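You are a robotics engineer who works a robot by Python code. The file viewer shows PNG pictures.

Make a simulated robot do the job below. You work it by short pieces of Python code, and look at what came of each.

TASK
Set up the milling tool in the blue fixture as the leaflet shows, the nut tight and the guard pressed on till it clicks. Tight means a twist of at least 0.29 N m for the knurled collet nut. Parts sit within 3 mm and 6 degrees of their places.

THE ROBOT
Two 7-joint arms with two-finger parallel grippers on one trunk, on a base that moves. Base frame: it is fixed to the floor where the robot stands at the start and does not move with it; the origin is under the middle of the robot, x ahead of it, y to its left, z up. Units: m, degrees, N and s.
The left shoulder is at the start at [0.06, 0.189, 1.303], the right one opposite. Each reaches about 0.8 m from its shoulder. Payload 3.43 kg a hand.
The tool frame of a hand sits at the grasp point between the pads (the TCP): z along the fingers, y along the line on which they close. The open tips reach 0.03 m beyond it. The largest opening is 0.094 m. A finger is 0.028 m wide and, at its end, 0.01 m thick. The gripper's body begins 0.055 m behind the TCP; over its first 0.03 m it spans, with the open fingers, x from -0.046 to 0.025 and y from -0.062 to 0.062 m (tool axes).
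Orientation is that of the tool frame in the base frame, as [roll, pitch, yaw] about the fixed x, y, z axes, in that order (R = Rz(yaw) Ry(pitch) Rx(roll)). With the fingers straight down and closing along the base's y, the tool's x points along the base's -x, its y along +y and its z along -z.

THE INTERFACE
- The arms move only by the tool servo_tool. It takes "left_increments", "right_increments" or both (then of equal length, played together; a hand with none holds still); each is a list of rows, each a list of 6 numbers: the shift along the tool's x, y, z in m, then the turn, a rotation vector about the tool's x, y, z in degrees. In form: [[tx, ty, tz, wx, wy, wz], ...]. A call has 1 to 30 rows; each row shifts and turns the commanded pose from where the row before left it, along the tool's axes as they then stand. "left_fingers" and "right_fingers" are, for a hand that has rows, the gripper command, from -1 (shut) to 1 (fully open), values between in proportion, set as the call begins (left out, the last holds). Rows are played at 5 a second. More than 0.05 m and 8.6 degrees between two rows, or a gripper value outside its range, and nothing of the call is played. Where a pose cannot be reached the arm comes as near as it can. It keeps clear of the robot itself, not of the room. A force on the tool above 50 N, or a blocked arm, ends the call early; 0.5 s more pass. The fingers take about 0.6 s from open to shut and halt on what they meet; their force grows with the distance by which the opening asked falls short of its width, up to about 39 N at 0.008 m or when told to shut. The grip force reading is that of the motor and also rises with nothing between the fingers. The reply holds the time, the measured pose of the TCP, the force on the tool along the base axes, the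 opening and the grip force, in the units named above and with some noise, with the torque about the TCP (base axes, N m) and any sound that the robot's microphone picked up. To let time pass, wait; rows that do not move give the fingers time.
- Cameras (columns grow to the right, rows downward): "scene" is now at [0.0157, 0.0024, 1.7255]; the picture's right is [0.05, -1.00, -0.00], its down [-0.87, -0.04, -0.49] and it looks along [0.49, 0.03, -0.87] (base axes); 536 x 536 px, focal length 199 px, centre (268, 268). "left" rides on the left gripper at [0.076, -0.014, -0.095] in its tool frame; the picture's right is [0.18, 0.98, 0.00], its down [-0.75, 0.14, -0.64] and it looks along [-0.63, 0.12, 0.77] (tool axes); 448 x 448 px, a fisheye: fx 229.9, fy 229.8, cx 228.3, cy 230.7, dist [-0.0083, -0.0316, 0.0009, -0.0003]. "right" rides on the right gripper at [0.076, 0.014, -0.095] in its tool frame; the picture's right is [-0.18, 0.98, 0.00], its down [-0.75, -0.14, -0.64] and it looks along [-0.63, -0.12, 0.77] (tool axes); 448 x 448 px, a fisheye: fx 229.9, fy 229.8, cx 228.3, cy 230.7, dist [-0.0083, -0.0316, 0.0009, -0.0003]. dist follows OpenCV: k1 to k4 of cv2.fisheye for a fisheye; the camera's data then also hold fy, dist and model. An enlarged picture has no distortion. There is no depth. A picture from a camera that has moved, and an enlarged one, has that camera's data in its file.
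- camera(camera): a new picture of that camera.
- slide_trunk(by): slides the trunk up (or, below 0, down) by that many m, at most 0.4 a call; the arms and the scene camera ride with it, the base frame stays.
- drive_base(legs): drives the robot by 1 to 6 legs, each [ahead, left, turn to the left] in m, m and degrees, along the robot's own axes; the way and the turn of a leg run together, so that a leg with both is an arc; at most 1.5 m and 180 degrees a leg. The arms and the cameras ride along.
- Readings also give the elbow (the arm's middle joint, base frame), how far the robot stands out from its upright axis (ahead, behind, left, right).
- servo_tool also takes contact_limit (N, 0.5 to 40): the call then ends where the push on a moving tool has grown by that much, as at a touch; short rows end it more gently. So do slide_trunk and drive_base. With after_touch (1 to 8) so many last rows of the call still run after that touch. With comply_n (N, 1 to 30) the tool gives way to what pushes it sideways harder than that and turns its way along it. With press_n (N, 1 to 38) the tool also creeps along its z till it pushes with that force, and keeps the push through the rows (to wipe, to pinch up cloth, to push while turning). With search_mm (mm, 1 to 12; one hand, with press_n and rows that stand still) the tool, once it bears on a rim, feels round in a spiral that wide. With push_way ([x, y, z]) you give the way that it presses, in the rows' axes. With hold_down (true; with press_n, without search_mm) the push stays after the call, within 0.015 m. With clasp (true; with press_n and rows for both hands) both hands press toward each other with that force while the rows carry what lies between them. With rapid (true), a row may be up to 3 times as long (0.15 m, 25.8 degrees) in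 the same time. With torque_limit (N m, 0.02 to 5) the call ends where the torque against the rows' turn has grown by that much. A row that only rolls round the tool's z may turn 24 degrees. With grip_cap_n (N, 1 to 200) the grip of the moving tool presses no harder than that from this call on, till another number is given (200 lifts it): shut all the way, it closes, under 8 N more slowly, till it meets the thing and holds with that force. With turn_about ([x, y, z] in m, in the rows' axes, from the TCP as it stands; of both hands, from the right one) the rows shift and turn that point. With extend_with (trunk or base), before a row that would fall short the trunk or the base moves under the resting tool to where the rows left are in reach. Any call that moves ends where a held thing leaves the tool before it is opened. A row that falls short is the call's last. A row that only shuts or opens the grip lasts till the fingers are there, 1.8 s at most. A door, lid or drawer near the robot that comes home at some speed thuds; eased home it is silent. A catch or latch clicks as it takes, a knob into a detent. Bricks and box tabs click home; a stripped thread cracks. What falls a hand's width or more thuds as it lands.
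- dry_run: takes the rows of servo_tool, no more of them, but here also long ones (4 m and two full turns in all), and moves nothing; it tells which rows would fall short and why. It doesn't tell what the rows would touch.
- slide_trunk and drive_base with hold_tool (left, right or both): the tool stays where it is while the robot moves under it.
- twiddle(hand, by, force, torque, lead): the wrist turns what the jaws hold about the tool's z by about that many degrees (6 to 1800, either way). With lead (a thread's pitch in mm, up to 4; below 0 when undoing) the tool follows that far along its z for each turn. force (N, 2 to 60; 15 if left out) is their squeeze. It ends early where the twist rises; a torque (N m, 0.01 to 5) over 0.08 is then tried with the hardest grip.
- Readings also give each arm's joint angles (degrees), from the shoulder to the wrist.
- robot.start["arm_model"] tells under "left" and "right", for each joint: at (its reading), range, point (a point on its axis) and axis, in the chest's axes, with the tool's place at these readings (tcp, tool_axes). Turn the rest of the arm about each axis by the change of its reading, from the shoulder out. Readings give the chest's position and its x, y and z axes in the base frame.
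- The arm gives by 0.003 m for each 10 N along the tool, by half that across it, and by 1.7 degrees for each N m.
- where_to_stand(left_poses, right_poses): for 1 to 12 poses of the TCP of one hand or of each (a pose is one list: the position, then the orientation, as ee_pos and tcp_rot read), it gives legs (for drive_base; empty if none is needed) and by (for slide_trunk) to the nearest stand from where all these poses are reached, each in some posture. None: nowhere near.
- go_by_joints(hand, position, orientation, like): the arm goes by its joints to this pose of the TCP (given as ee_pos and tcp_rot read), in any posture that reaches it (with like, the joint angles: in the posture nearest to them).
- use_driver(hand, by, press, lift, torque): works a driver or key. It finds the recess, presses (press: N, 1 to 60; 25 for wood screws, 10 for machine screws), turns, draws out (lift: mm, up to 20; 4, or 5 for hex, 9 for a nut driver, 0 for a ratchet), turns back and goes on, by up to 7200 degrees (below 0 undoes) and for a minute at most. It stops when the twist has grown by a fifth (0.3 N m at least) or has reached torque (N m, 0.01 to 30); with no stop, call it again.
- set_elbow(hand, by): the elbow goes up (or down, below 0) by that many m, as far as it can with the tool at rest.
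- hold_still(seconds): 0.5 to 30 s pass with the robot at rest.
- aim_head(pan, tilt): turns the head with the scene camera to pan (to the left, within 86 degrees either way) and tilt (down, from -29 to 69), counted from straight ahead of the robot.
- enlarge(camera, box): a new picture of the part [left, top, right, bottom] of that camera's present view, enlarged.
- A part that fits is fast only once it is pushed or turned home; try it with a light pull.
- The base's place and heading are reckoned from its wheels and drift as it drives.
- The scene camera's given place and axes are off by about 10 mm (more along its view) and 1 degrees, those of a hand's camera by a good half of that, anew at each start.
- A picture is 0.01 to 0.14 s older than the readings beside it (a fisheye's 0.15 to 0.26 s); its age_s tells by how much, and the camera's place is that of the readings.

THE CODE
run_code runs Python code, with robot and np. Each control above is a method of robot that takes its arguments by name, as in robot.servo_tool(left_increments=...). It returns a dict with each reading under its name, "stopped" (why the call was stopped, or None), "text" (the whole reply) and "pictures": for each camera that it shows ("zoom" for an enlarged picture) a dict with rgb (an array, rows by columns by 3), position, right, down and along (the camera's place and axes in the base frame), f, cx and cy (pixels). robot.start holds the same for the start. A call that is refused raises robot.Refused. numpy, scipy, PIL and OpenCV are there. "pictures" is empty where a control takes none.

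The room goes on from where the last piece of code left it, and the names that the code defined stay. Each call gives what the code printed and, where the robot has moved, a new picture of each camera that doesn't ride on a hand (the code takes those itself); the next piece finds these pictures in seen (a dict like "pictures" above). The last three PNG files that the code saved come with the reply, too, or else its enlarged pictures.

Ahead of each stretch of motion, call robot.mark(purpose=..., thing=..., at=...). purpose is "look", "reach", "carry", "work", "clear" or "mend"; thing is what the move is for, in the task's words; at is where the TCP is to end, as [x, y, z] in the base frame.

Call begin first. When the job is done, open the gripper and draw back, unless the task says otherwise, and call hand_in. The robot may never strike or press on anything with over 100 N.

Request:
begin()

```text
The code runs in /workdir/runs/start0.
clock: 0.0
left_ee_pos: [0.3762, 0.1736, 1.1839]
left_tcp_rot: [180.0, -0.1, -180.0]
left_contact_force: [-0.2, 0.2, 0.5]
left_ft_torque: [0.03, 0.01, -0.01]
left_finger_gap: 0.094
left_finger_force: 0.1
left_joint angles: [-2.7, 14.0, 8.5, 122.5, 0.0, 35.0, 2.7]
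left_elbow: [0.1892, 0.1852, 1.5893]
right_ee_pos: [0.3229, -0.4334, 1.1192]
right_tcp_rot: [179.9, -0.1, -180.0]
right_contact_force: [-0.2, 0.6, 0.0]
right_ft_torque: [0.02, 0.0, 0.0]
right_finger_gap: 0.094
right_finger_force: 0.1
right_joint angles: [43.0, 20.2, 24.2, 105.2, 0.0, 30.3, -43.0]
right_elbow: [0.2, -0.32, 1.5417]
trunk travel left (down, up): [-0.875, 0.115]
robot x, y, heading: [-0.0, -0.0013, 0.1]
stands out: [0.422, 0.23, 0.256, 0.495]
chest position: [0.0003, 0.0, 1.303]
chest axes: [[1.0, 0.0, -0.0012], [0.0, 1.0, 0.0008], [0.0012, -0.0008, 1.0]]
head pan, tilt: [2.9, 60.3]
at 0 s; pictures: scene
```

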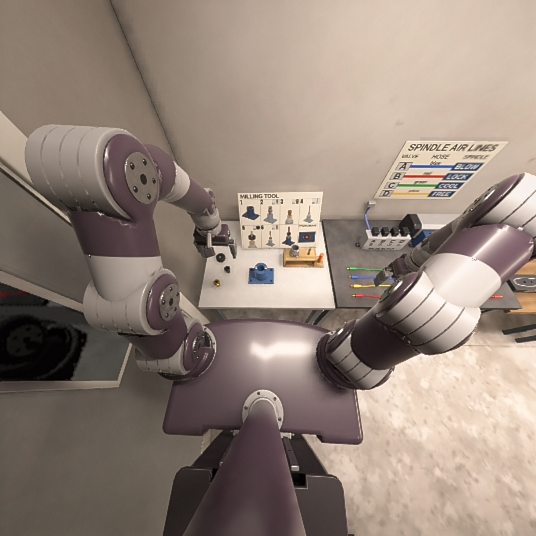

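```python
from PIL import Image
import json
def save(p,name):
    Image.fromarray(p['rgb']).save(name)
r=robot.enlarge(camera='scene',box=[232,185,328,255]); save(r['pictures']['zoom'],'leaf.png'); print(r['text']); print({k:v for k,v in r['pictures']['zoom'].items() if k!='rgb'}, r['pictures']['zoom']['rgb'].shape)
r=robot.enlarge(camera='scene',box=[195,210,340,320]); save(r['pictures']['zoom'],'table.png')
r=robot.camera(camera='left'); save(r['pictures']['left'],'left.png')
print(robot.start['arm_model'])
print(robot.start.keys())
```

```text
5.58 times; it has an f, cx and cy of its own
{'position': array([0.0157, 0.0024, 1.7255]), 'right': array([ 5.010e-02, -9.987e-01, -8.000e-04]), 'down': array([-0.8685, -0.0432, -0.4938]), 'along': array([ 0.4931,  0.0255, -0.8696]), 'f': 1109.1, 'cx': 201.0, 'cy': 536.0, 'age_s': 0.046} (536, 536, 3)
{'left': {'at': [-2.67, 13.99, 8.53, 122.51, 0.0, 34.97, 2.67], 'range': [[-129.0, 129.0], [-18.0, 155.0], [-26.0, 95.0], [2.0, 147.0], [-164.0, 164.0], [-115.0, 55.0], [-172.0, 172.0]], 'point': [[0.0586, 0.1897, -0.0997], [0.0585, 0.1898, 0.0003], [0.0966, 0.1881, 0.1544], [0.1892, 0.1839, 0.2879], [0.2672, 0.1802, 0.2369], [0.3727, 0.1752, 0.0863], [0.3728, 0.1752, 0.0163]], 'axis': [[-0.0012, 0.0008, 1.0], [0.0466, 0.9989, -0.0007], [0.0466, 0.9989, -0.0007], [0.0466, 0.9989, -0.0007], [-0.5734, 0.0273, 0.8188], [0.0467, 0.9989, -0.0007], [-0.0011, 0.0007, 1.0]], 'slides': [False, False, False, False, False, False, False], 'tcp': [0.3729, 0.1751, -0.1187], 'tool_axes': [[-1.0, 0.0, -0.0011], [0.0, 1.0, -0.0007], [0.0011, -0.0007, -1.0]]}, 'right': {'at': [42.95, 20.24, 24.2, 105.25, 0.0, 30.31, -42.95], 'range': [[-129.0, 129.0], [-18.0, 155.0], [-26.0, 95.0], [2.0, 147.0], [-164.0, 164.0], [-115.0, 55.0], [-172.0, 172.0]], 'point':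 [[0.0586, -0.1879, -0.0994], [0.0585, -0.1878, 0.0006], [0.0985, -0.2252, 0.1496], [0.1979, -0.3177, 0.2389], [0.2518, -0.3679, 0.1818], [0.32, -0.4313, 0.0231], [0.3201, -0.4314, -0.0469]], 'axis': [[0.0012, -0.0008, -1.0], [0.6814, 0.7319, 0.0002], [0.6814, 0.7319, 0.0002], [0.6814, 0.7319, 0.0002], [0.3704, -0.3446, -0.8626], [0.6814, 0.7319, 0.0002], [0.0012, -0.0008, -1.0]], 'slides': [False, False, False, False, False, False, False], 'tcp': [0.3202, -0.4315, -0.1819], 'tool_axes': [[-1.0, 0.0, -0.0012], [0.0, 1.0, -0.0008], [0.0012, -0.0008, -1.0]]}}
dict_keys(['stopped', 'text', 'clock', 'left_ee_pos', 'left_tcp_rot', 'left_contact_force', 'left_ft_torque', 'left_finger_gap', 'left_finger_force', 'left_joint angles', 'left_elbow', 'right_ee_pos', 'right_tcp_rot', 'right_contact_force', 'right_ft_torque', 'right_finger_gap', 'right_finger_force', 'right_joint angles', 'right_elbow', 'trunk travel left (down, up)', 'robot x, y, heading', 'stands out', 'chest position', 'chest axes', 'head pan, tilt', 'pictures', 'arm_model'])
at 0 s; pictures: leaf.png, table.png, left.png
```

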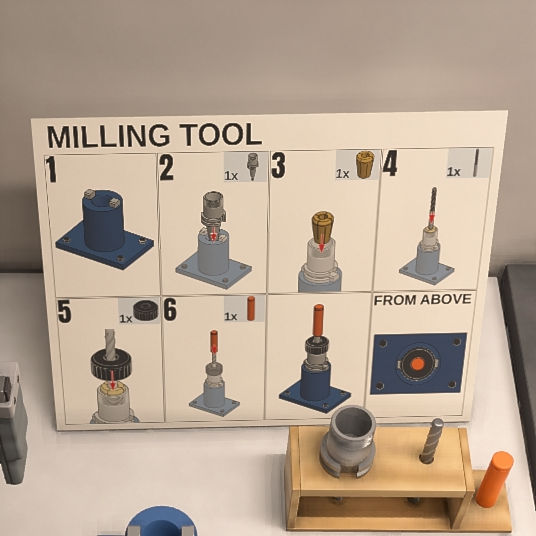

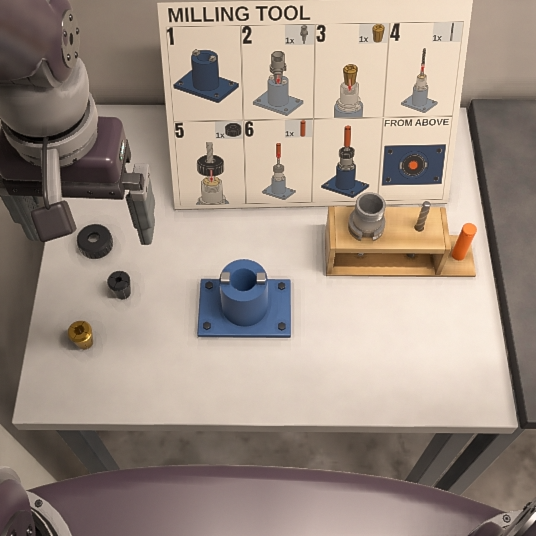

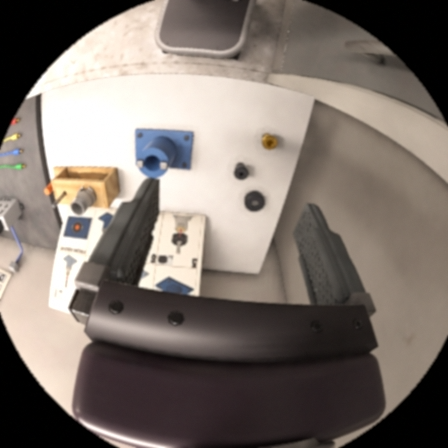

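```python
def zoom(cam,box,name,scale=1):
    r=robot.enlarge(camera=cam,box=box); p=r['pictures']['zoom']
    im=Image.fromarray(p['rgb'])
    if scale!=1: im=im.resize((int(im.width*scale),int(im.height*scale)),Image.LANCZOS)
    im.save(name); return p
z1=zoom('scene',[236,202,282,250],'a.png',1.8)
z2=zoom('scene',[276,202,324,250],'b.png',1.8)
z3=zoom('scene',[280,234,330,274],'c.png',1.8)
```

```text
at 0 s; pictures: a.png, b.png, c.png
```

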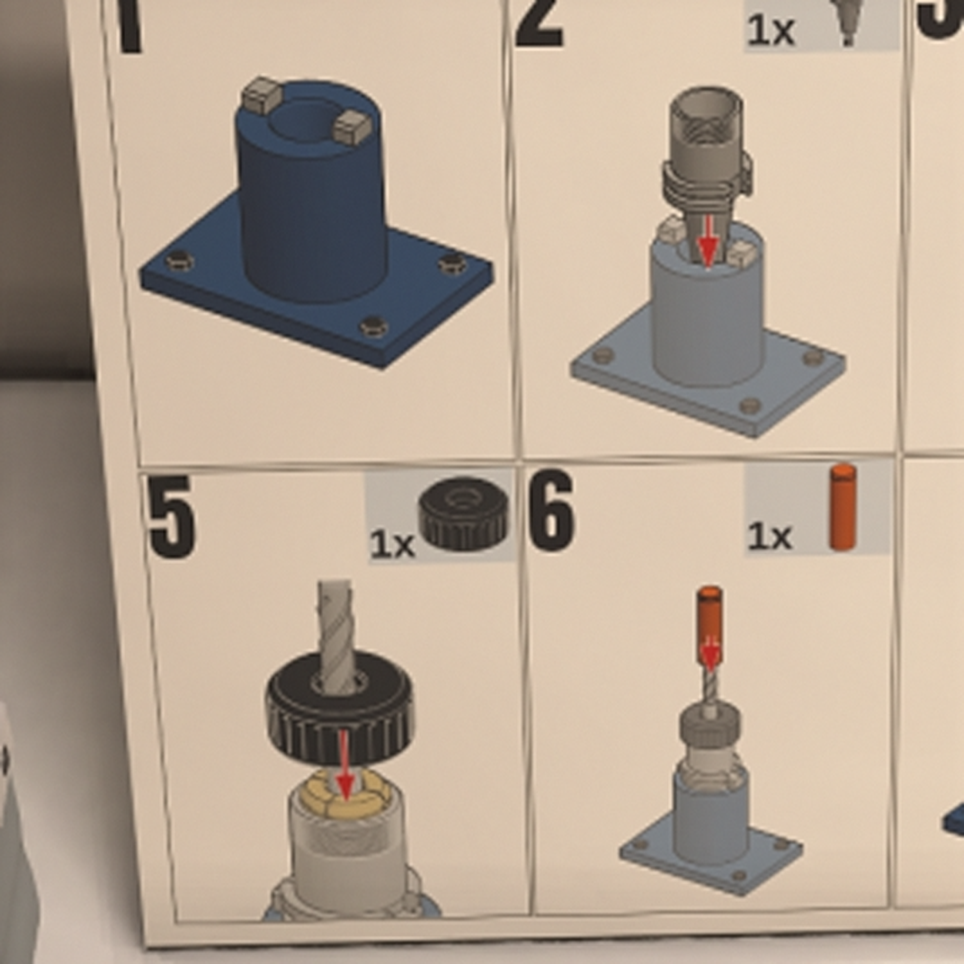

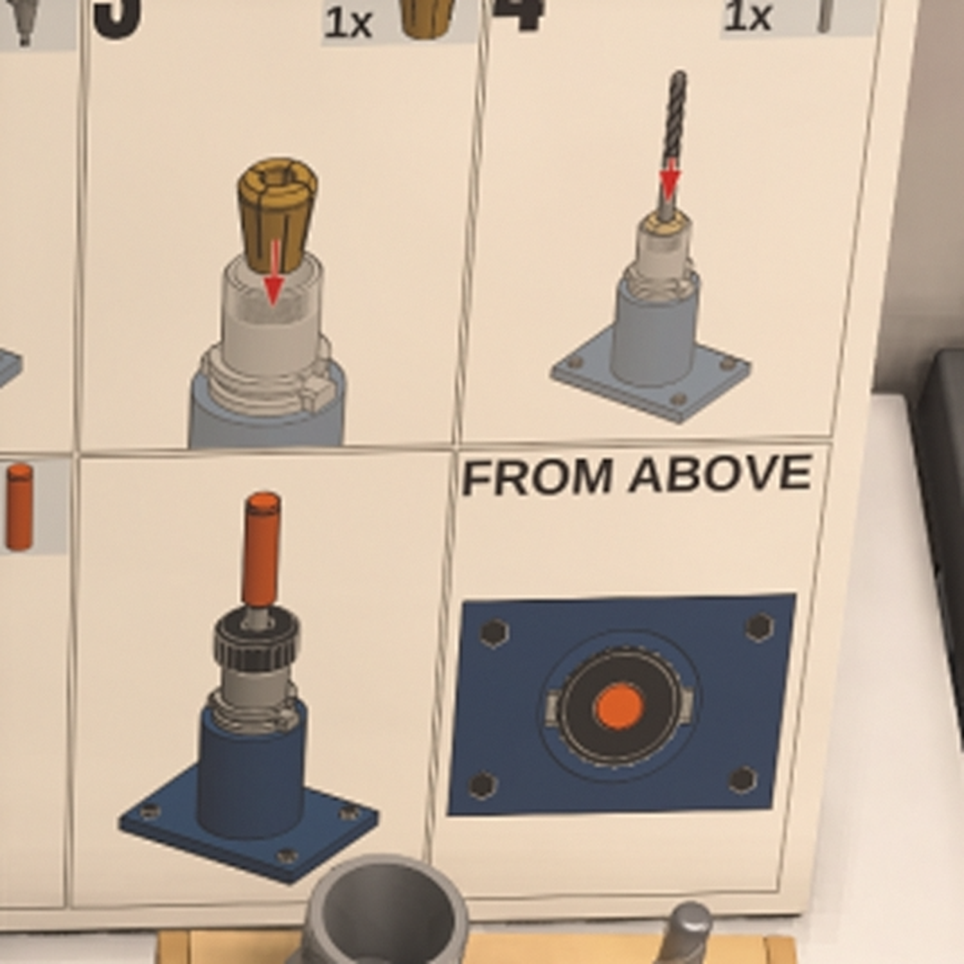

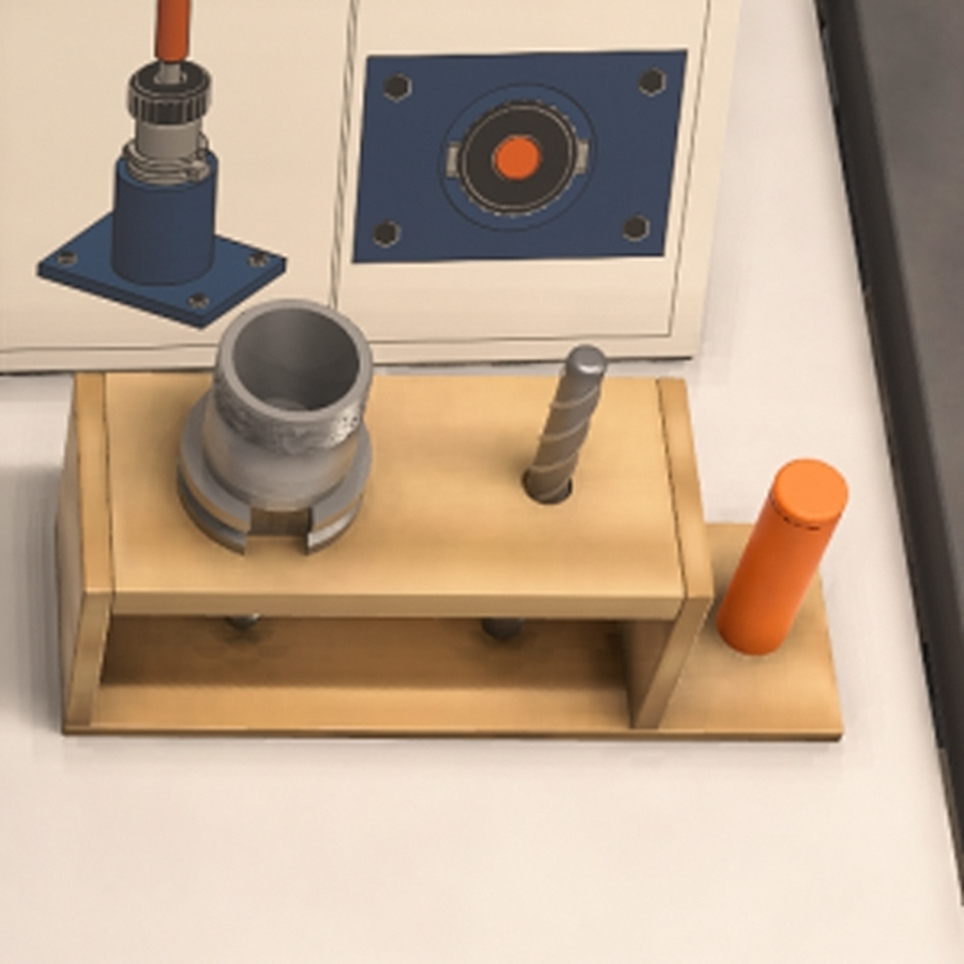

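```python
z4=zoom('scene',[202,246,246,292],'a.png',1.8)
z5=zoom('scene',[240,250,284,294],'b.png',1.8)
z6=zoom('left',[215,120,305,220],'c.png',2)
```

```text
at 0 s; pictures: a.png, b.png, c.png
```

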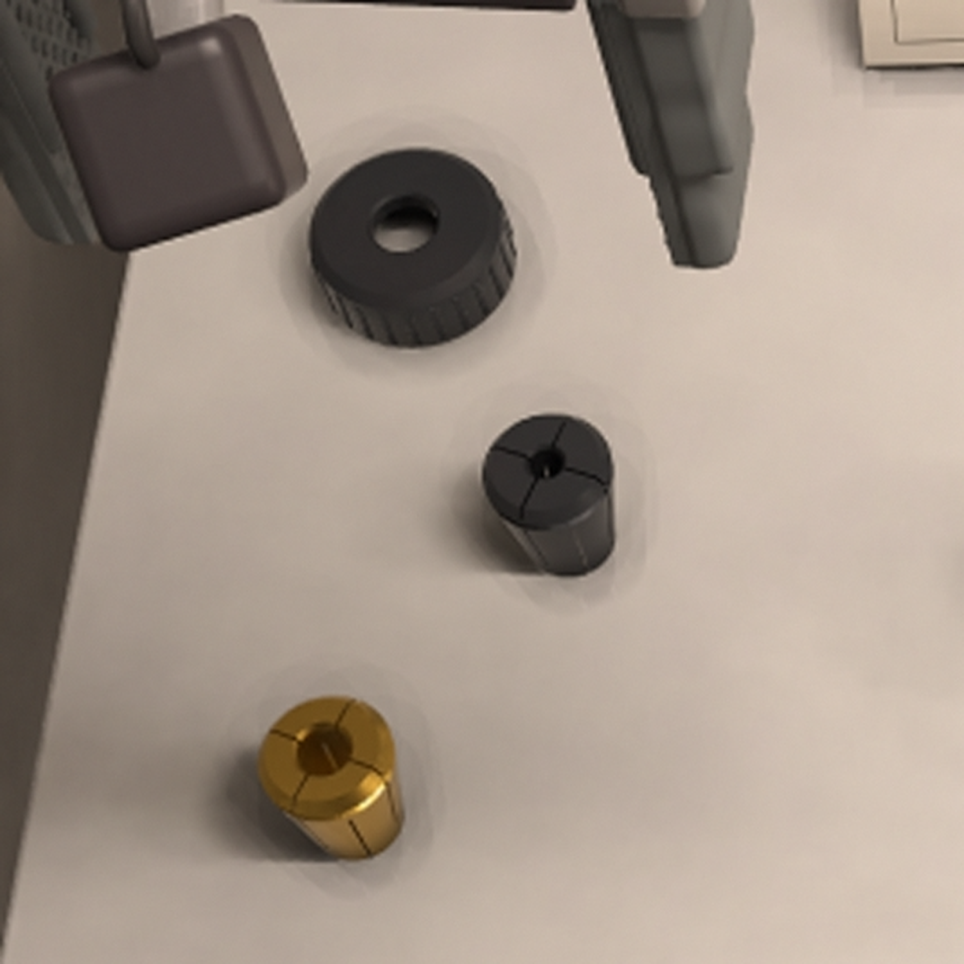

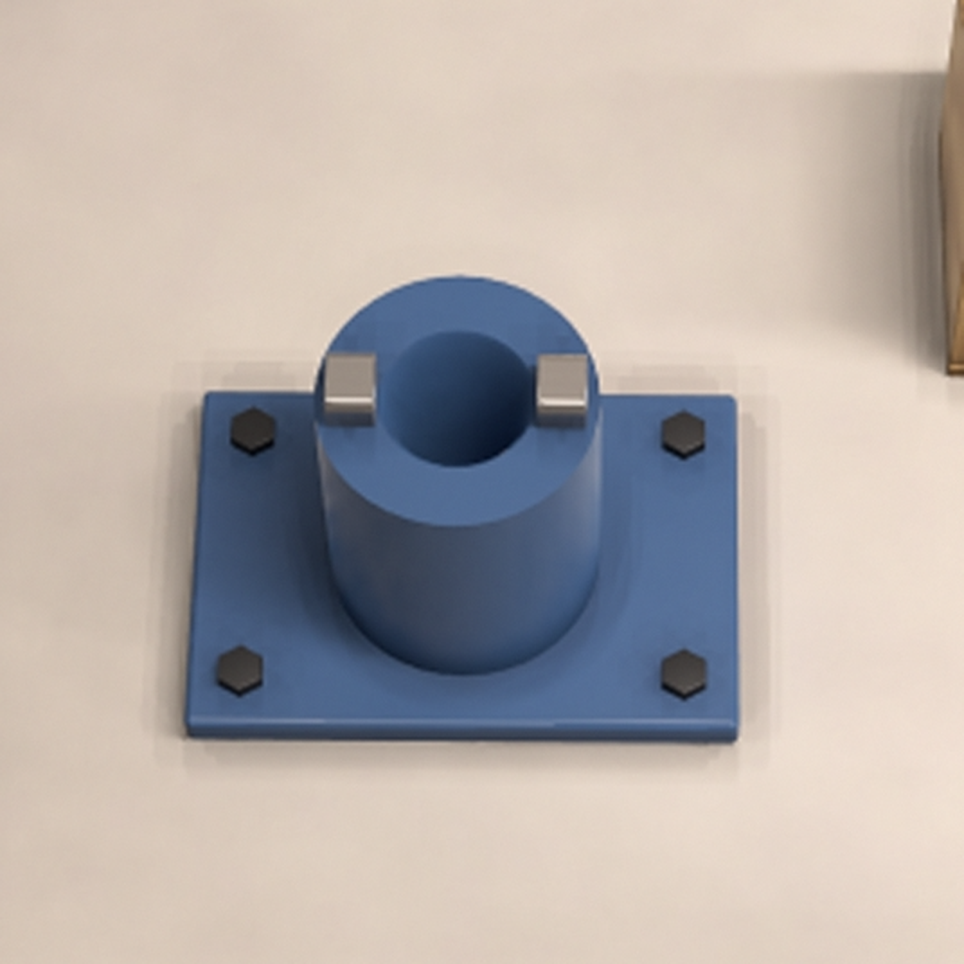

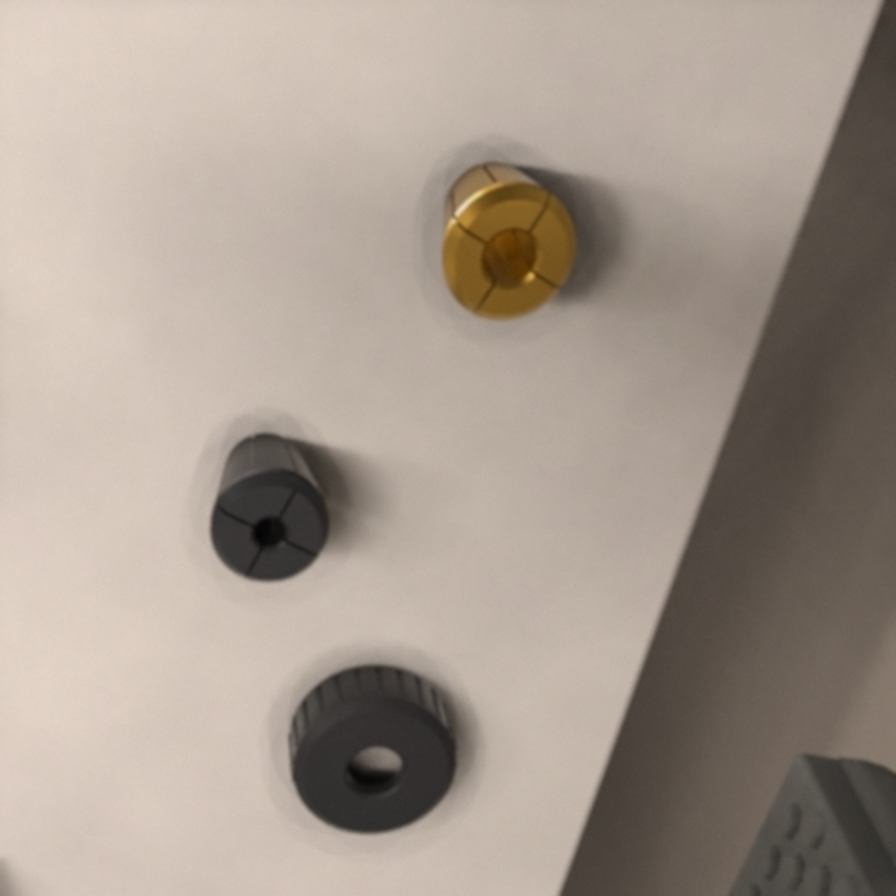

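```python
z7=zoom('left',[120,112,210,192],'a.png',2)
z8=zoom('left',[36,150,136,230],'b.png',2)
r=robot.camera(camera='right'); pr=r['pictures']['right']; Image.fromarray(pr['rgb']).resize((896,896),Image.LANCZOS).save('c.png')
for z in [z3,z4,z5,z6,z7,z8,pr]:
    print({k:v for k,v in z.items() if k!='rgb'}, z['rgb'].shape)
```

```text
{'position': array([0.0157, 0.0024, 1.7255]), 'right': array([ 5.010e-02, -9.987e-01, -8.000e-04]), 'down': array([-0.8685, -0.0432, -0.4938]), 'along': array([ 0.4931,  0.0255, -0.8696]), 'f': 2129.5, 'cx': -128.6, 'cy': 418.1, 'age_s': 0.046} (536, 536, 3)
{'position': array([0.0157, 0.0024, 1.7255]), 'right': array([ 5.010e-02, -9.987e-01, -8.000e-04]), 'down': array([-0.8685, -0.0432, -0.4938]), 'along': array([ 0.4931,  0.0255, -0.8696]), 'f': 2314.7, 'cx': 780.7, 'cy': 256.3, 'age_s': 0.046} (536, 536, 3)
{'position': array([0.0157, 0.0024, 1.7255]), 'right': array([ 5.010e-02, -9.987e-01, -8.000e-04]), 'down': array([-0.8685, -0.0432, -0.4938]), 'along': array([ 0.4931,  0.0255, -0.8696]), 'f': 2419.9, 'cx': 341.1, 'cy': 219.3, 'age_s': 0.046} (536, 536, 3)
{'position': array([0.2991, 0.1584, 1.2777]), 'right': array([-0.1845,  0.9828,  0.0013]), 'down': array([0.7547, 0.1408, 0.6408]), 'along': array([ 0.6296,  0.1192, -0.7677]), 'f': 889.4, 'cx': 82.3, 'cy': 489.2, 'age_s': 0.213} (448, 448, 3)
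{'position': array([0.2991, 0.1584, 1.2777]), 'right': array([-0.1845,  0.9828,  0.0013]), 'down': array([0.7547, 0.1408, 0.6408]), 'along': array([ 0.6296,  0.1192, -0.7677]), 'f': 904.2, 'cx': 520.8, 'cy': 586.3, 'age_s': 0.213} (448, 448, 3)
{'position': array([0.2991, 0.1584, 1.2777]), 'right': array([-0.1845,  0.9828,  0.0013]), 'down': array([0.7547, 0.1408, 0.6408]), 'along': array([ 0.6296,  0.1192, -0.7677]), 'f': 541.6, 'cx': 678.2, 'cy': 367.1, 'age_s': 0.213} (448, 448, 3)
{'position': array([ 0.2462, -0.4191,  1.214 ]), 'right': array([1.836e-01, 9.830e-01, 1.000e-04]), 'down': array([ 0.7552, -0.1411,  0.6402]), 'along': array([ 0.6293, -0.1174, -0.7683]), 'f': 229.9, 'cx': 228.3, 'cy': 230.7, 'fy': 229.8, 'dist': array([-0.0083, -0.0316,  0.0009, -0.0003]), 'model': 'fisheye', 'age_s': 0.2} (448, 448, 3)
at 0 s; pictures: a.png, b.png, c.png
```

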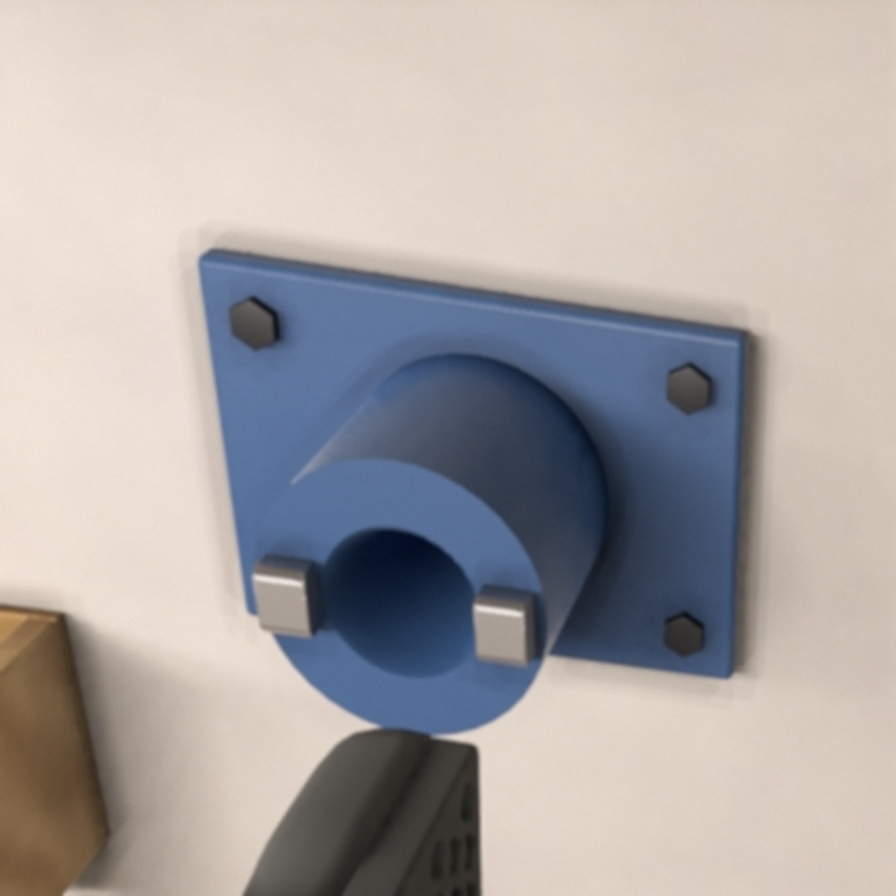

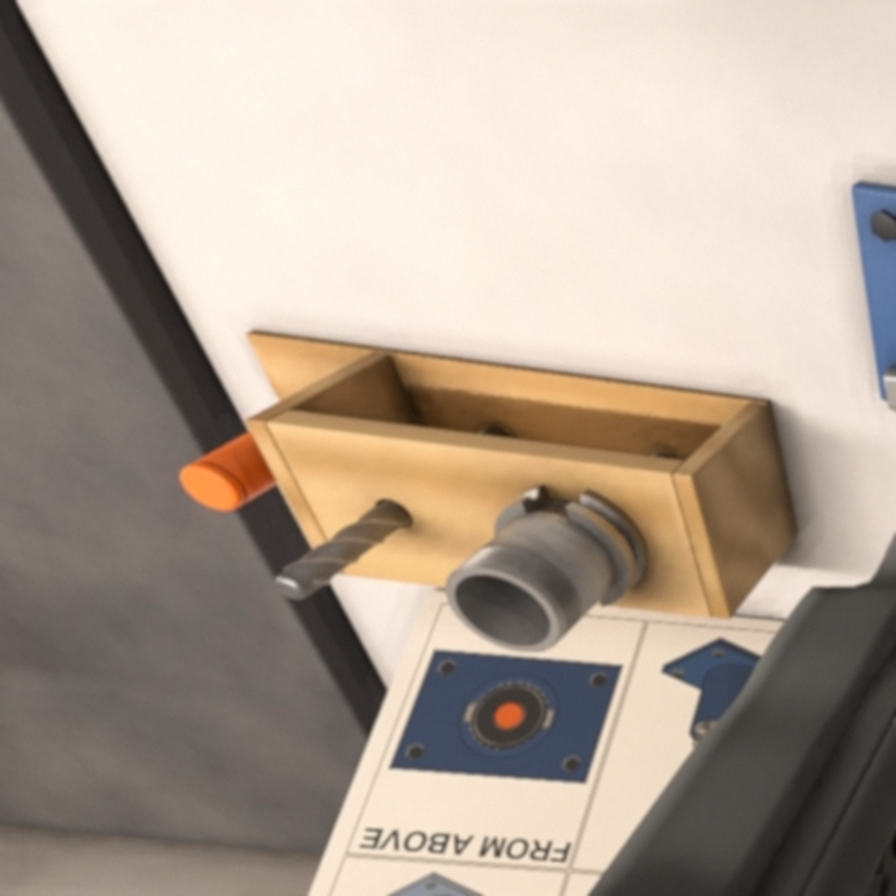

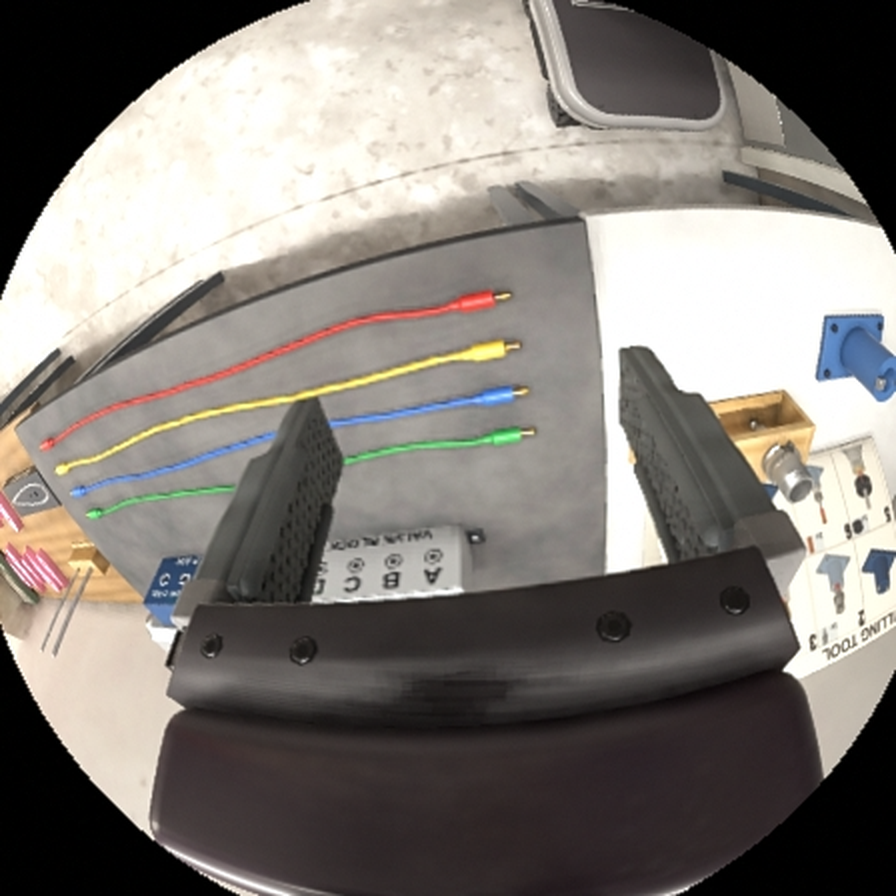

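```python
z9=zoom('right',[392,145,448,205],'a.png',2)
z10=zoom('right',[345,185,425,265],'b.png',2)
def ray(p,u,v):
    if p.get('model')=='fisheye':
        import cv2
        K=np.array([[p['f'],0,p['cx']],[0,p['fy'],p['cy']],[0,0,1]])
        x,y=cv2.fisheye.undistortPoints(np.array([[[u,v]]],float),K,np.array(p['dist'],float))[0,0]
    else:
        x=(u-p['cx'])/p['f']; y=(v-p['cy'])/p['f']
    d=x*np.array(p['right'])+y*np.array(p['down'])+np.array(p['along'])
    return np.array(p['position'],float),d/np.linalg.norm(d)
def tri(*rays):
    A=np.zeros((3,3));b=np.zeros(3)
    for o,d in rays:
        M=np.eye(3)-np.outer(d,d);A+=M;b+=M@o
    X=np.linalg.solve(A,b)
    res=[np.linalg.norm((np.eye(3)-np.outer(d,d))@(X-o)) for o,d in rays]
    return X,np.round(np.array(res)*1000,1)
def onz(r,z):
    o,d=r; return o+d*(z-o[2])/d[2]
np.set_printoptions(precision=4,suppress=True)
S=lambda p,u,v:ray(p,u/1.8,v/1.8)
H=lambda p,u,v:ray(p,u/2,v/2)
print('brass',tri(S(z4,324,745),H(z6,510,257)))
print('black',tri(S(z4,547,462),H(z6,269,531)))
print('nut',tri(S(z4,406,222),H(z6,374,770)))
print('bolt near left',tri(S(z5,240,667),H(z7,688,390)))
print('bolt near right',tri(S(z5,684,671),H(z7,252,324)))
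print('bolt far left',tri(S(z5,252,429),H(z7,684,636)))
print('key left',tri(S(z5,350,380),H(z7,501,632)))
print('key right',tri(S(z5,562,381),H(z7,283,603)))
print('holder top',tri(S(z3,295,361),H(z8,502,608)))
print('cutter top',tri(S(z3,586,362),H(z8,290,586)))
print('guard top',tri(S(z3,811,489),H(z8,210,487)))
print('rack corner',tri(S(z3,842,735),H(z8,249,333)))
print('rack corner2',tri(S(z3,63,730),H(z8,769,401)))
```

```text
brass (array([0.4061, 0.2582, 0.8908]), array([4.7, 4.7]))
black (array([0.4555, 0.2114, 0.9359]), array([1.7, 1.7]))
nut (array([0.4406, 0.2172, 1.0503]), array([1.2, 1.2]))
bolt near left (array([0.4326, 0.1059, 0.8635]), array([1., 1.]))
bolt near right (array([0.4407, 0.0089, 0.8528]), array([0.1, 0.1]))
bolt far left (array([0.4878, 0.1085, 0.8696]), array([0.3, 0.3]))
key left (array([0.4635, 0.0809, 0.9358]), array([0.7, 0.7]))
key right (array([0.4685, 0.037 , 0.9297]), array([1., 1.]))
holder top (array([ 0.5643, -0.0984,  0.9569]), array([3., 3.]))
cutter top (array([ 0.5693, -0.1697,  0.955 ]), array([2.7, 2.7]))
guard top (array([ 0.5728, -0.2378,  0.8986]), array([2.7, 2.7]))
rack corner (array([ 0.5405, -0.2591,  0.8308]), array([2., 2.]))
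rack corner2 (array([ 0.5265, -0.0494,  0.8402]), array([1.8, 1.8]))
at 0 s; pictures: a.png, b.png
```

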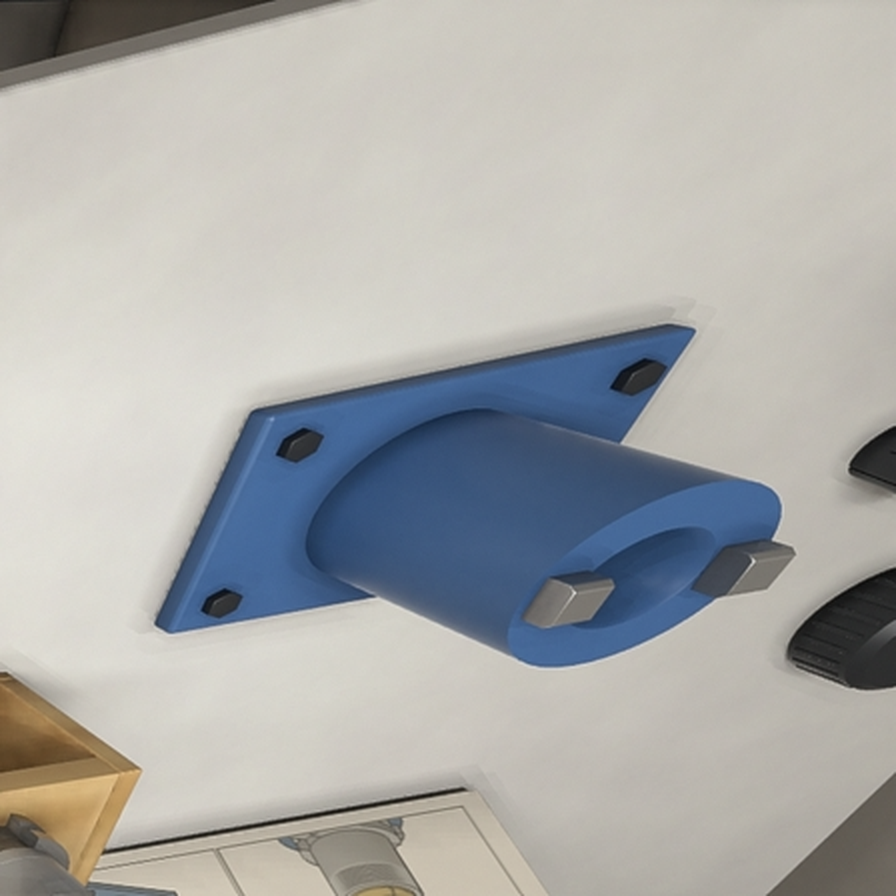

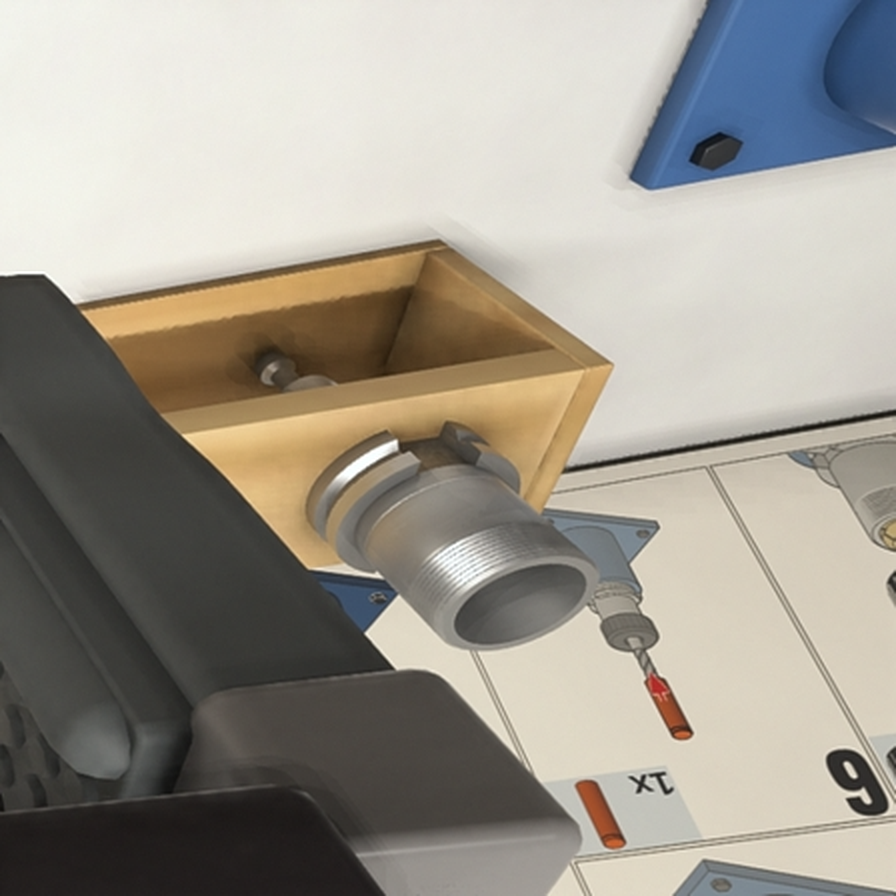

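```python
obs={
'boltNL':(S(z5,240,667),H(z7,688,390),H(z9,642,377)),
'boltNR':(S(z5,684,671),H(z7,252,324),H(z9,303,446)),
'boltFR':(S(z5,684,433),None,H(z9,225,604)),
'boltFL':(S(z5,252,429),H(z7,684,636),None),
'keyL':(S(z5,350,380),H(z7,501,632),H(z9,767,568)),
'keyR':(S(z5,562,381),H(z7,283,603),H(z9,585,605)),
'holdertop':(S(z3,295,361),H(z8,502,608),H(z10,521,602)),
'rackc2':(S(z3,63,730),H(z8,769,401),H(z10,444,246)),
'racktopNL':(S(z3,86,592),H(z8,674,476),H(z10,613,364)),
'fixtop':(S(z5,458,399),H(z7,399,600),H(z9,644,575)),
}
for k,(s,l,r_) in obs.items():
    print(k)
    if l and r_: print('  LR',tri(l,r_))
    if s and r_: print('  SR',tri(s,r_))
    print('  all',tri(*[x for x in (s,l,r_) if x]))
```

```text
boltNL
  LR (array([0.4448, 0.1005, 0.8241]), array([1.4, 1.4]))
  SR (array([0.4507, 0.1119, 0.8166]), array([3.2, 3.2]))
  all (array([0.447 , 0.1051, 0.8236]), array([6.8, 4.8, 3.5]))
boltNR
  LR (array([ 0.4498, -0.0016,  0.8222]), array([1., 1.]))
  SR (array([0.4569, 0.0093, 0.813 ]), array([3., 3.]))
  all (array([0.452 , 0.003 , 0.8219]), array([7.1, 4.8, 3.6]))
boltFR
  SR (array([0.521 , 0.0121, 0.8133]), array([2., 2.]))
  all (array([0.521 , 0.0121, 0.8133]), array([2., 2.]))
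boltFL
  all (array([0.4878, 0.1085, 0.8696]), array([0.3, 0.3]))
keyL
  LR (array([0.476 , 0.0745, 0.9048]), array([1.4, 1.4]))
  SR (array([0.4819, 0.0846, 0.8991]), array([2.8, 2.8]))
  all (array([0.4781, 0.0786, 0.9048]), array([6.1, 4.4, 3.3]))
keyR
  LR (array([0.4795, 0.0285, 0.9037]), array([0.5, 0.5]))
  SR (array([0.4859, 0.0384, 0.8974]), array([1.9, 1.9]))
  all (array([0.4813, 0.0326, 0.9037]), array([6. , 4.5, 2.6]))
holdertop
  LR (array([ 0.575 , -0.1112,  0.9402]), array([0.7, 0.7]))
  SR (array([ 0.5859, -0.1015,  0.9319]), array([0., 0.]))
  all (array([ 0.5773, -0.1066,  0.9398]), array([6.7, 5.2, 2.8]))
rackc2
  LR (array([ 0.5399, -0.0625,  0.8116]), array([0.5, 0.5]))
  SR (array([ 0.5503, -0.0518,  0.8002]), array([1.2, 1.2]))
  all (array([ 0.5422, -0.0579,  0.8108]), array([7.2, 5.3, 2.8]))
racktopNL
  LR (array([ 0.537 , -0.0664,  0.8887]), array([0.9, 0.9]))
  SR (array([ 0.5484, -0.0528,  0.8761]), array([1., 1.]))
  all (array([ 0.5393, -0.0604,  0.888 ]), array([8.6, 6.4, 3.9]))
fixtop
  LR (array([0.4772, 0.0508, 0.8962]), array([1., 1.]))
  SR (array([0.4839, 0.0614, 0.8897]), array([2.6, 2.6]))
  all (array([0.4794, 0.0551, 0.8962]), array([6.4, 4.7, 3.1]))
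at 0 s; pictures: none, as the robot has not moved
```

```python
from scipy.spatial.transform import Rotation as Rot
TZ=0.807
# scene correction roughly: shift to LR frame
for n,r_,z in [('brass',H(z6,510,257),TZ+0.035),('black',H(z6,269,531),TZ+0.035),('nut',H(z6,374,770),TZ+0.02)]:
    print(n,onz(r_,z))
print('cutter',[onz(H(z8,290,586),z) for z in (0.93,0.94,0.95)], onz(H(z8,394,513),0.8887))
print('guard',[onz(H(z8,210,487),z) for z in (0.87,0.88,0.89)])
print('leaf bottom',onz(H(z10,700,445),TZ))
def P(x,y,z,yaw=0): return [x,y,z,180,0,180+yaw]
Lp=[P(.43,.26,.86),P(.43,.26,.97),P(.477,.051,.97),P(.477,.051,1.06),P(.54,.27,.84),P(.477,.051,.96,90),P(.477,.051,.96,-90)]
Rp=[P(.575,-.111,.94),P(.575,-.111,1.04),P(.477,.051,1.04,90),P(.477,.051,.94,90),P(.585,-.19,.94),P(.585,-.19,1.06),P(.477,.051,1.1),P(.585,-.255,.88),P(.585,-.255,1.0)]
print(robot.where_to_stand(left_poses=Lp,right_poses=Rp)['text'])
print(robot.where_to_stand(left_poses=Lp)['text'])
print(robot.where_to_stand(right_poses=Rp)['text'])
```

```text
brass [0.4211 0.2657 0.842 ]
black [0.5003 0.2248 0.842 ]
nut [0.5769 0.2752 0.827 ]
cutter [array([ 0.5865, -0.1938,  0.93  ]), array([ 0.5782, -0.1836,  0.94  ]), array([ 0.5699, -0.1735,  0.95  ])] [ 0.5756 -0.18    0.8887]
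guard [array([ 0.5898, -0.2661,  0.87  ]), array([ 0.5827, -0.2557,  0.88  ]), array([ 0.5755, -0.2453,  0.89  ])]
leaf bottom [0.6564 0.0721 0.807 ]
legs: [[0.075, 0.0, 0.0]]
by: -0.1
legs: [[0.075, 0.0, 0.0]]
by: 0.0
legs: [[0.075, 0.0, 0.0]]
by: -0.1
at 0 s; pictures: scene
```

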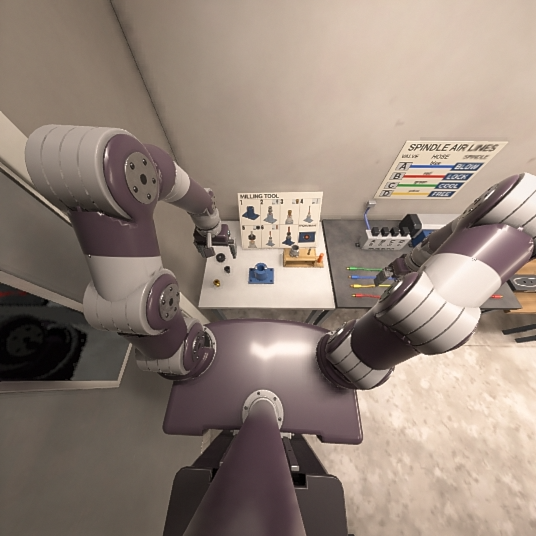

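```python
sc=robot.start['pictures']['scene']
print('table front', onz(ray(sc,200,307),TZ), onz(ray(sc,334,308),TZ))
pl=robot.camera(camera='left')['pictures']['left']
print('table front L', onz(ray(pl,314,99),TZ), onz(ray(pl,200,77),TZ))
print('table front R', onz(ray(pr,293,109),TZ))
for z in (0.1,0.2,0.3): print('base',onz(ray(pr,330,64),z),onz(ray(pl,205,55),z))
zz=zoom('right',[240,0,440,140],'a.png',2)
zz=zoom('left',[120,0,320,110],'b.png',2)
AM=robot.start['arm_model']
def fk(hand,q):
    m=AM[hand]; T=np.eye(4)
    for i in range(7):
        a=np.array(m['axis'][i]);a/=np.linalg.norm(a);p=np.array(m['point'][i])
        Rm=Rot.from_rotvec(a*np.radians(q[i]-m['at'][i])).as_matrix()
        Ti=np.eye(4);Ti[:3,:3]=Rm;Ti[:3,3]=p-Rm@p;T=T@Ti
    return T[:3,:3]@np.array(m['tcp'])+T[:3,3], T[:3,:3]@np.array(m['tool_axes']).T
from scipy.optimize import minimize
for dz in (-0.05,-0.1,-0.15,-0.2,-0.25,-0.3,-0.35,-0.4,-0.45,-0.5):
    def pos(x): return fk('left',[0,x[0],x[1],x[2],0,180-sum(x),0])[0]
    cons=[{'type':'eq','fun':lambda x:(pos(x)[2]-dz)*100},{'type':'ineq','fun':lambda x:sum(x)-127}]
    b=[(-16,153),(-24,93),(4,145)]
    a=minimize(lambda x:-pos(x)[0]*100,[40,10,80],bounds=b,constraints=cons,method='SLSQP')
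    c=minimize(lambda x:pos(x)[0]*100,[10,10,130],bounds=b,constraints=cons,method='SLSQP')
    print(dz,'max',round(pos(a.x)[0]-.0585,3),a.x.round(),'min',round(pos(c.x)[0]-.0585,3))
```

```text
table front [0.306  0.3436 0.807 ] [ 0.333  -0.2962  0.807 ]
table front L [0.3079 0.339  0.807 ] [0.3165 0.1069 0.807 ]
table front R [ 0.3265 -0.3183  0.807 ]
base [0.2285 0.0786 0.1   ] [0.2209 0.0332 0.1   ]
base [0.23   0.0339 0.2   ] [0.2276 0.0438 0.2   ]
base [ 0.2316 -0.0108  0.3   ] [0.2342 0.0545 0.3   ]
-0.05 max 0.376 [ 26. -12. 114.] min 0.179
-0.1 max 0.451 [ 42. -12.  97.] min 0.173
-0.15 max 0.497 [ 54. -12.  85.] min 0.156
-0.2 max 0.527 [ 64. -12.  75.] min 0.122
-0.25 max 0.546 [ 74. -12.  65.] min 0.058
-0.3 max 0.556 [ 83. -12.  56.] min -0.348
-0.35 max 0.558 [ 92. -12.  47.] min -0.358
-0.4 max 0.553 [101. -12.  38.] min -0.359
-0.45 max 0.539 [110. -12.  29.] min -0.35
-0.5 max 0.516 [120. -12.  20.] min -0.335
at 0 s; pictures: a.png, b.png
```

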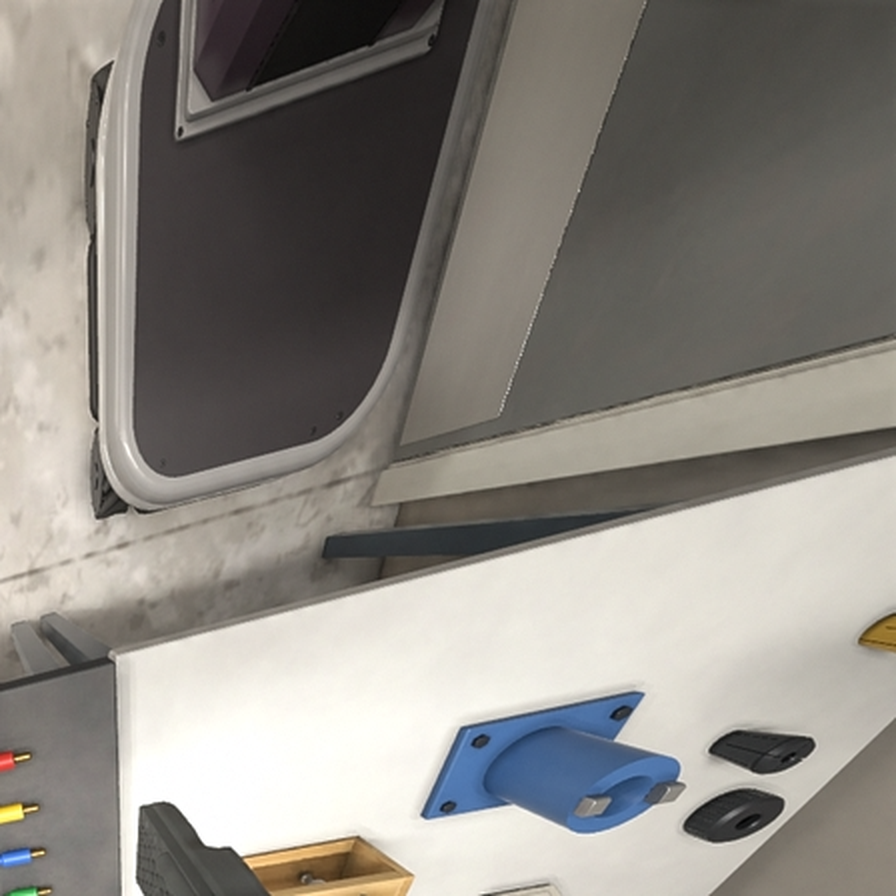

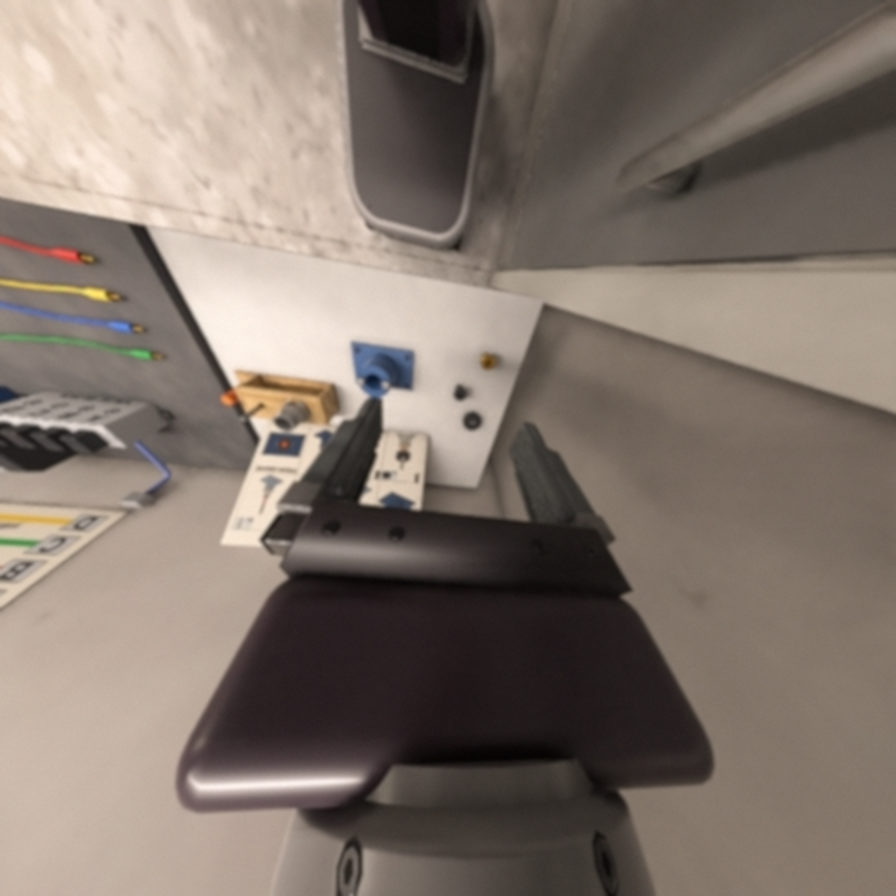

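```python
print('wall', onz(H(zz,497,275),0), onz(H(zz,520,130),0))
ST={}
def upd(r):
    for k,v in r.items():
        if k not in('pictures','text'): ST[k]=v
    return r
def brief(r,h=None):
    upd(r)
    print('t',r.get('clock'),'stopped:',r.get('stopped'))
    for hh in ([h] if h else ['left','right']):
        print(' ',hh,r[hh+'_ee_pos'],r[hh+'_tcp_rot'],'F',r[hh+'_contact_force'],'T',r[hh+'_ft_torque'],'gap',r[hh+'_finger_gap'],r[hh+'_finger_force'])
    known=('clock','left_','right_','trunk travel','robot x','stands out','chest','head pan')
    for l in r['text'].split('\n'):
        if not l.startswith(known): print('  >',l)
    return r
robot.mark(purpose='reach',thing='tool holder',at=[0.393,-0.433,1.119])
r=brief(robot.drive_base(legs=[[0.07,0,0]]))
print(r['text'])
```

```text
wall [0.2618 0.3902 0.    ] [-0.128   0.3387  0.    ]
t 1.7 stopped: None
  left [0.448, 0.1734, 1.1826] [179.9, -0.1, -180.0] F [0.5, 0.2, -0.4] T [-0.01, -0.01, -0.01] gap 0.094 0.1
  right [0.3942, -0.4325, 1.119] [179.8, -0.2, -180.0] F [-0.2, -0.7, 0.4] T [-0.01, -0.02, 0.01] gap 0.094 0.1
clock: 1.7
left_ee_pos: [0.448, 0.1734, 1.1826]
left_tcp_rot: [179.9, -0.1, -180.0]
left_contact_force: [0.5, 0.2, -0.4]
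left_ft_torque: [-0.01, -0.01, -0.01]
left_finger_gap: 0.094
left_finger_force: 0.1
left_joint angles: [-2.7, 13.8, 8.5, 122.7, -0.1, 35.0, 2.8]
left_elbow: [0.2623, 0.1834, 1.5906]
right_ee_pos: [0.3942, -0.4325, 1.119]
right_tcp_rot: [179.8, -0.2, -180.0]
right_contact_force: [-0.2, -0.7, 0.4]
right_ft_torque: [-0.01, -0.02, 0.01]
right_finger_gap: 0.094
right_finger_force: 0.1
right_joint angles: [43.0, 20.2, 24.2, 105.4, 0.0, 30.3, -43.0]
right_elbow: [0.2703, -0.3187, 1.5388]
trunk travel left (down, up): [-0.875, 0.115]
robot x, y, heading: [0.0682, 0.0039, -0.1]
stands out: [0.422, 0.241, 0.256, 0.495]
chest position: [0.0735, -0.001, 1.3024]
chest axes: [[1.0, 0.0003, -0.002], [-0.0003, 1.0, 0.0008], [0.002, -0.0008, 1.0]]
head pan, tilt: [2.9, 60.3]
at 2 s; pictures: scene
```

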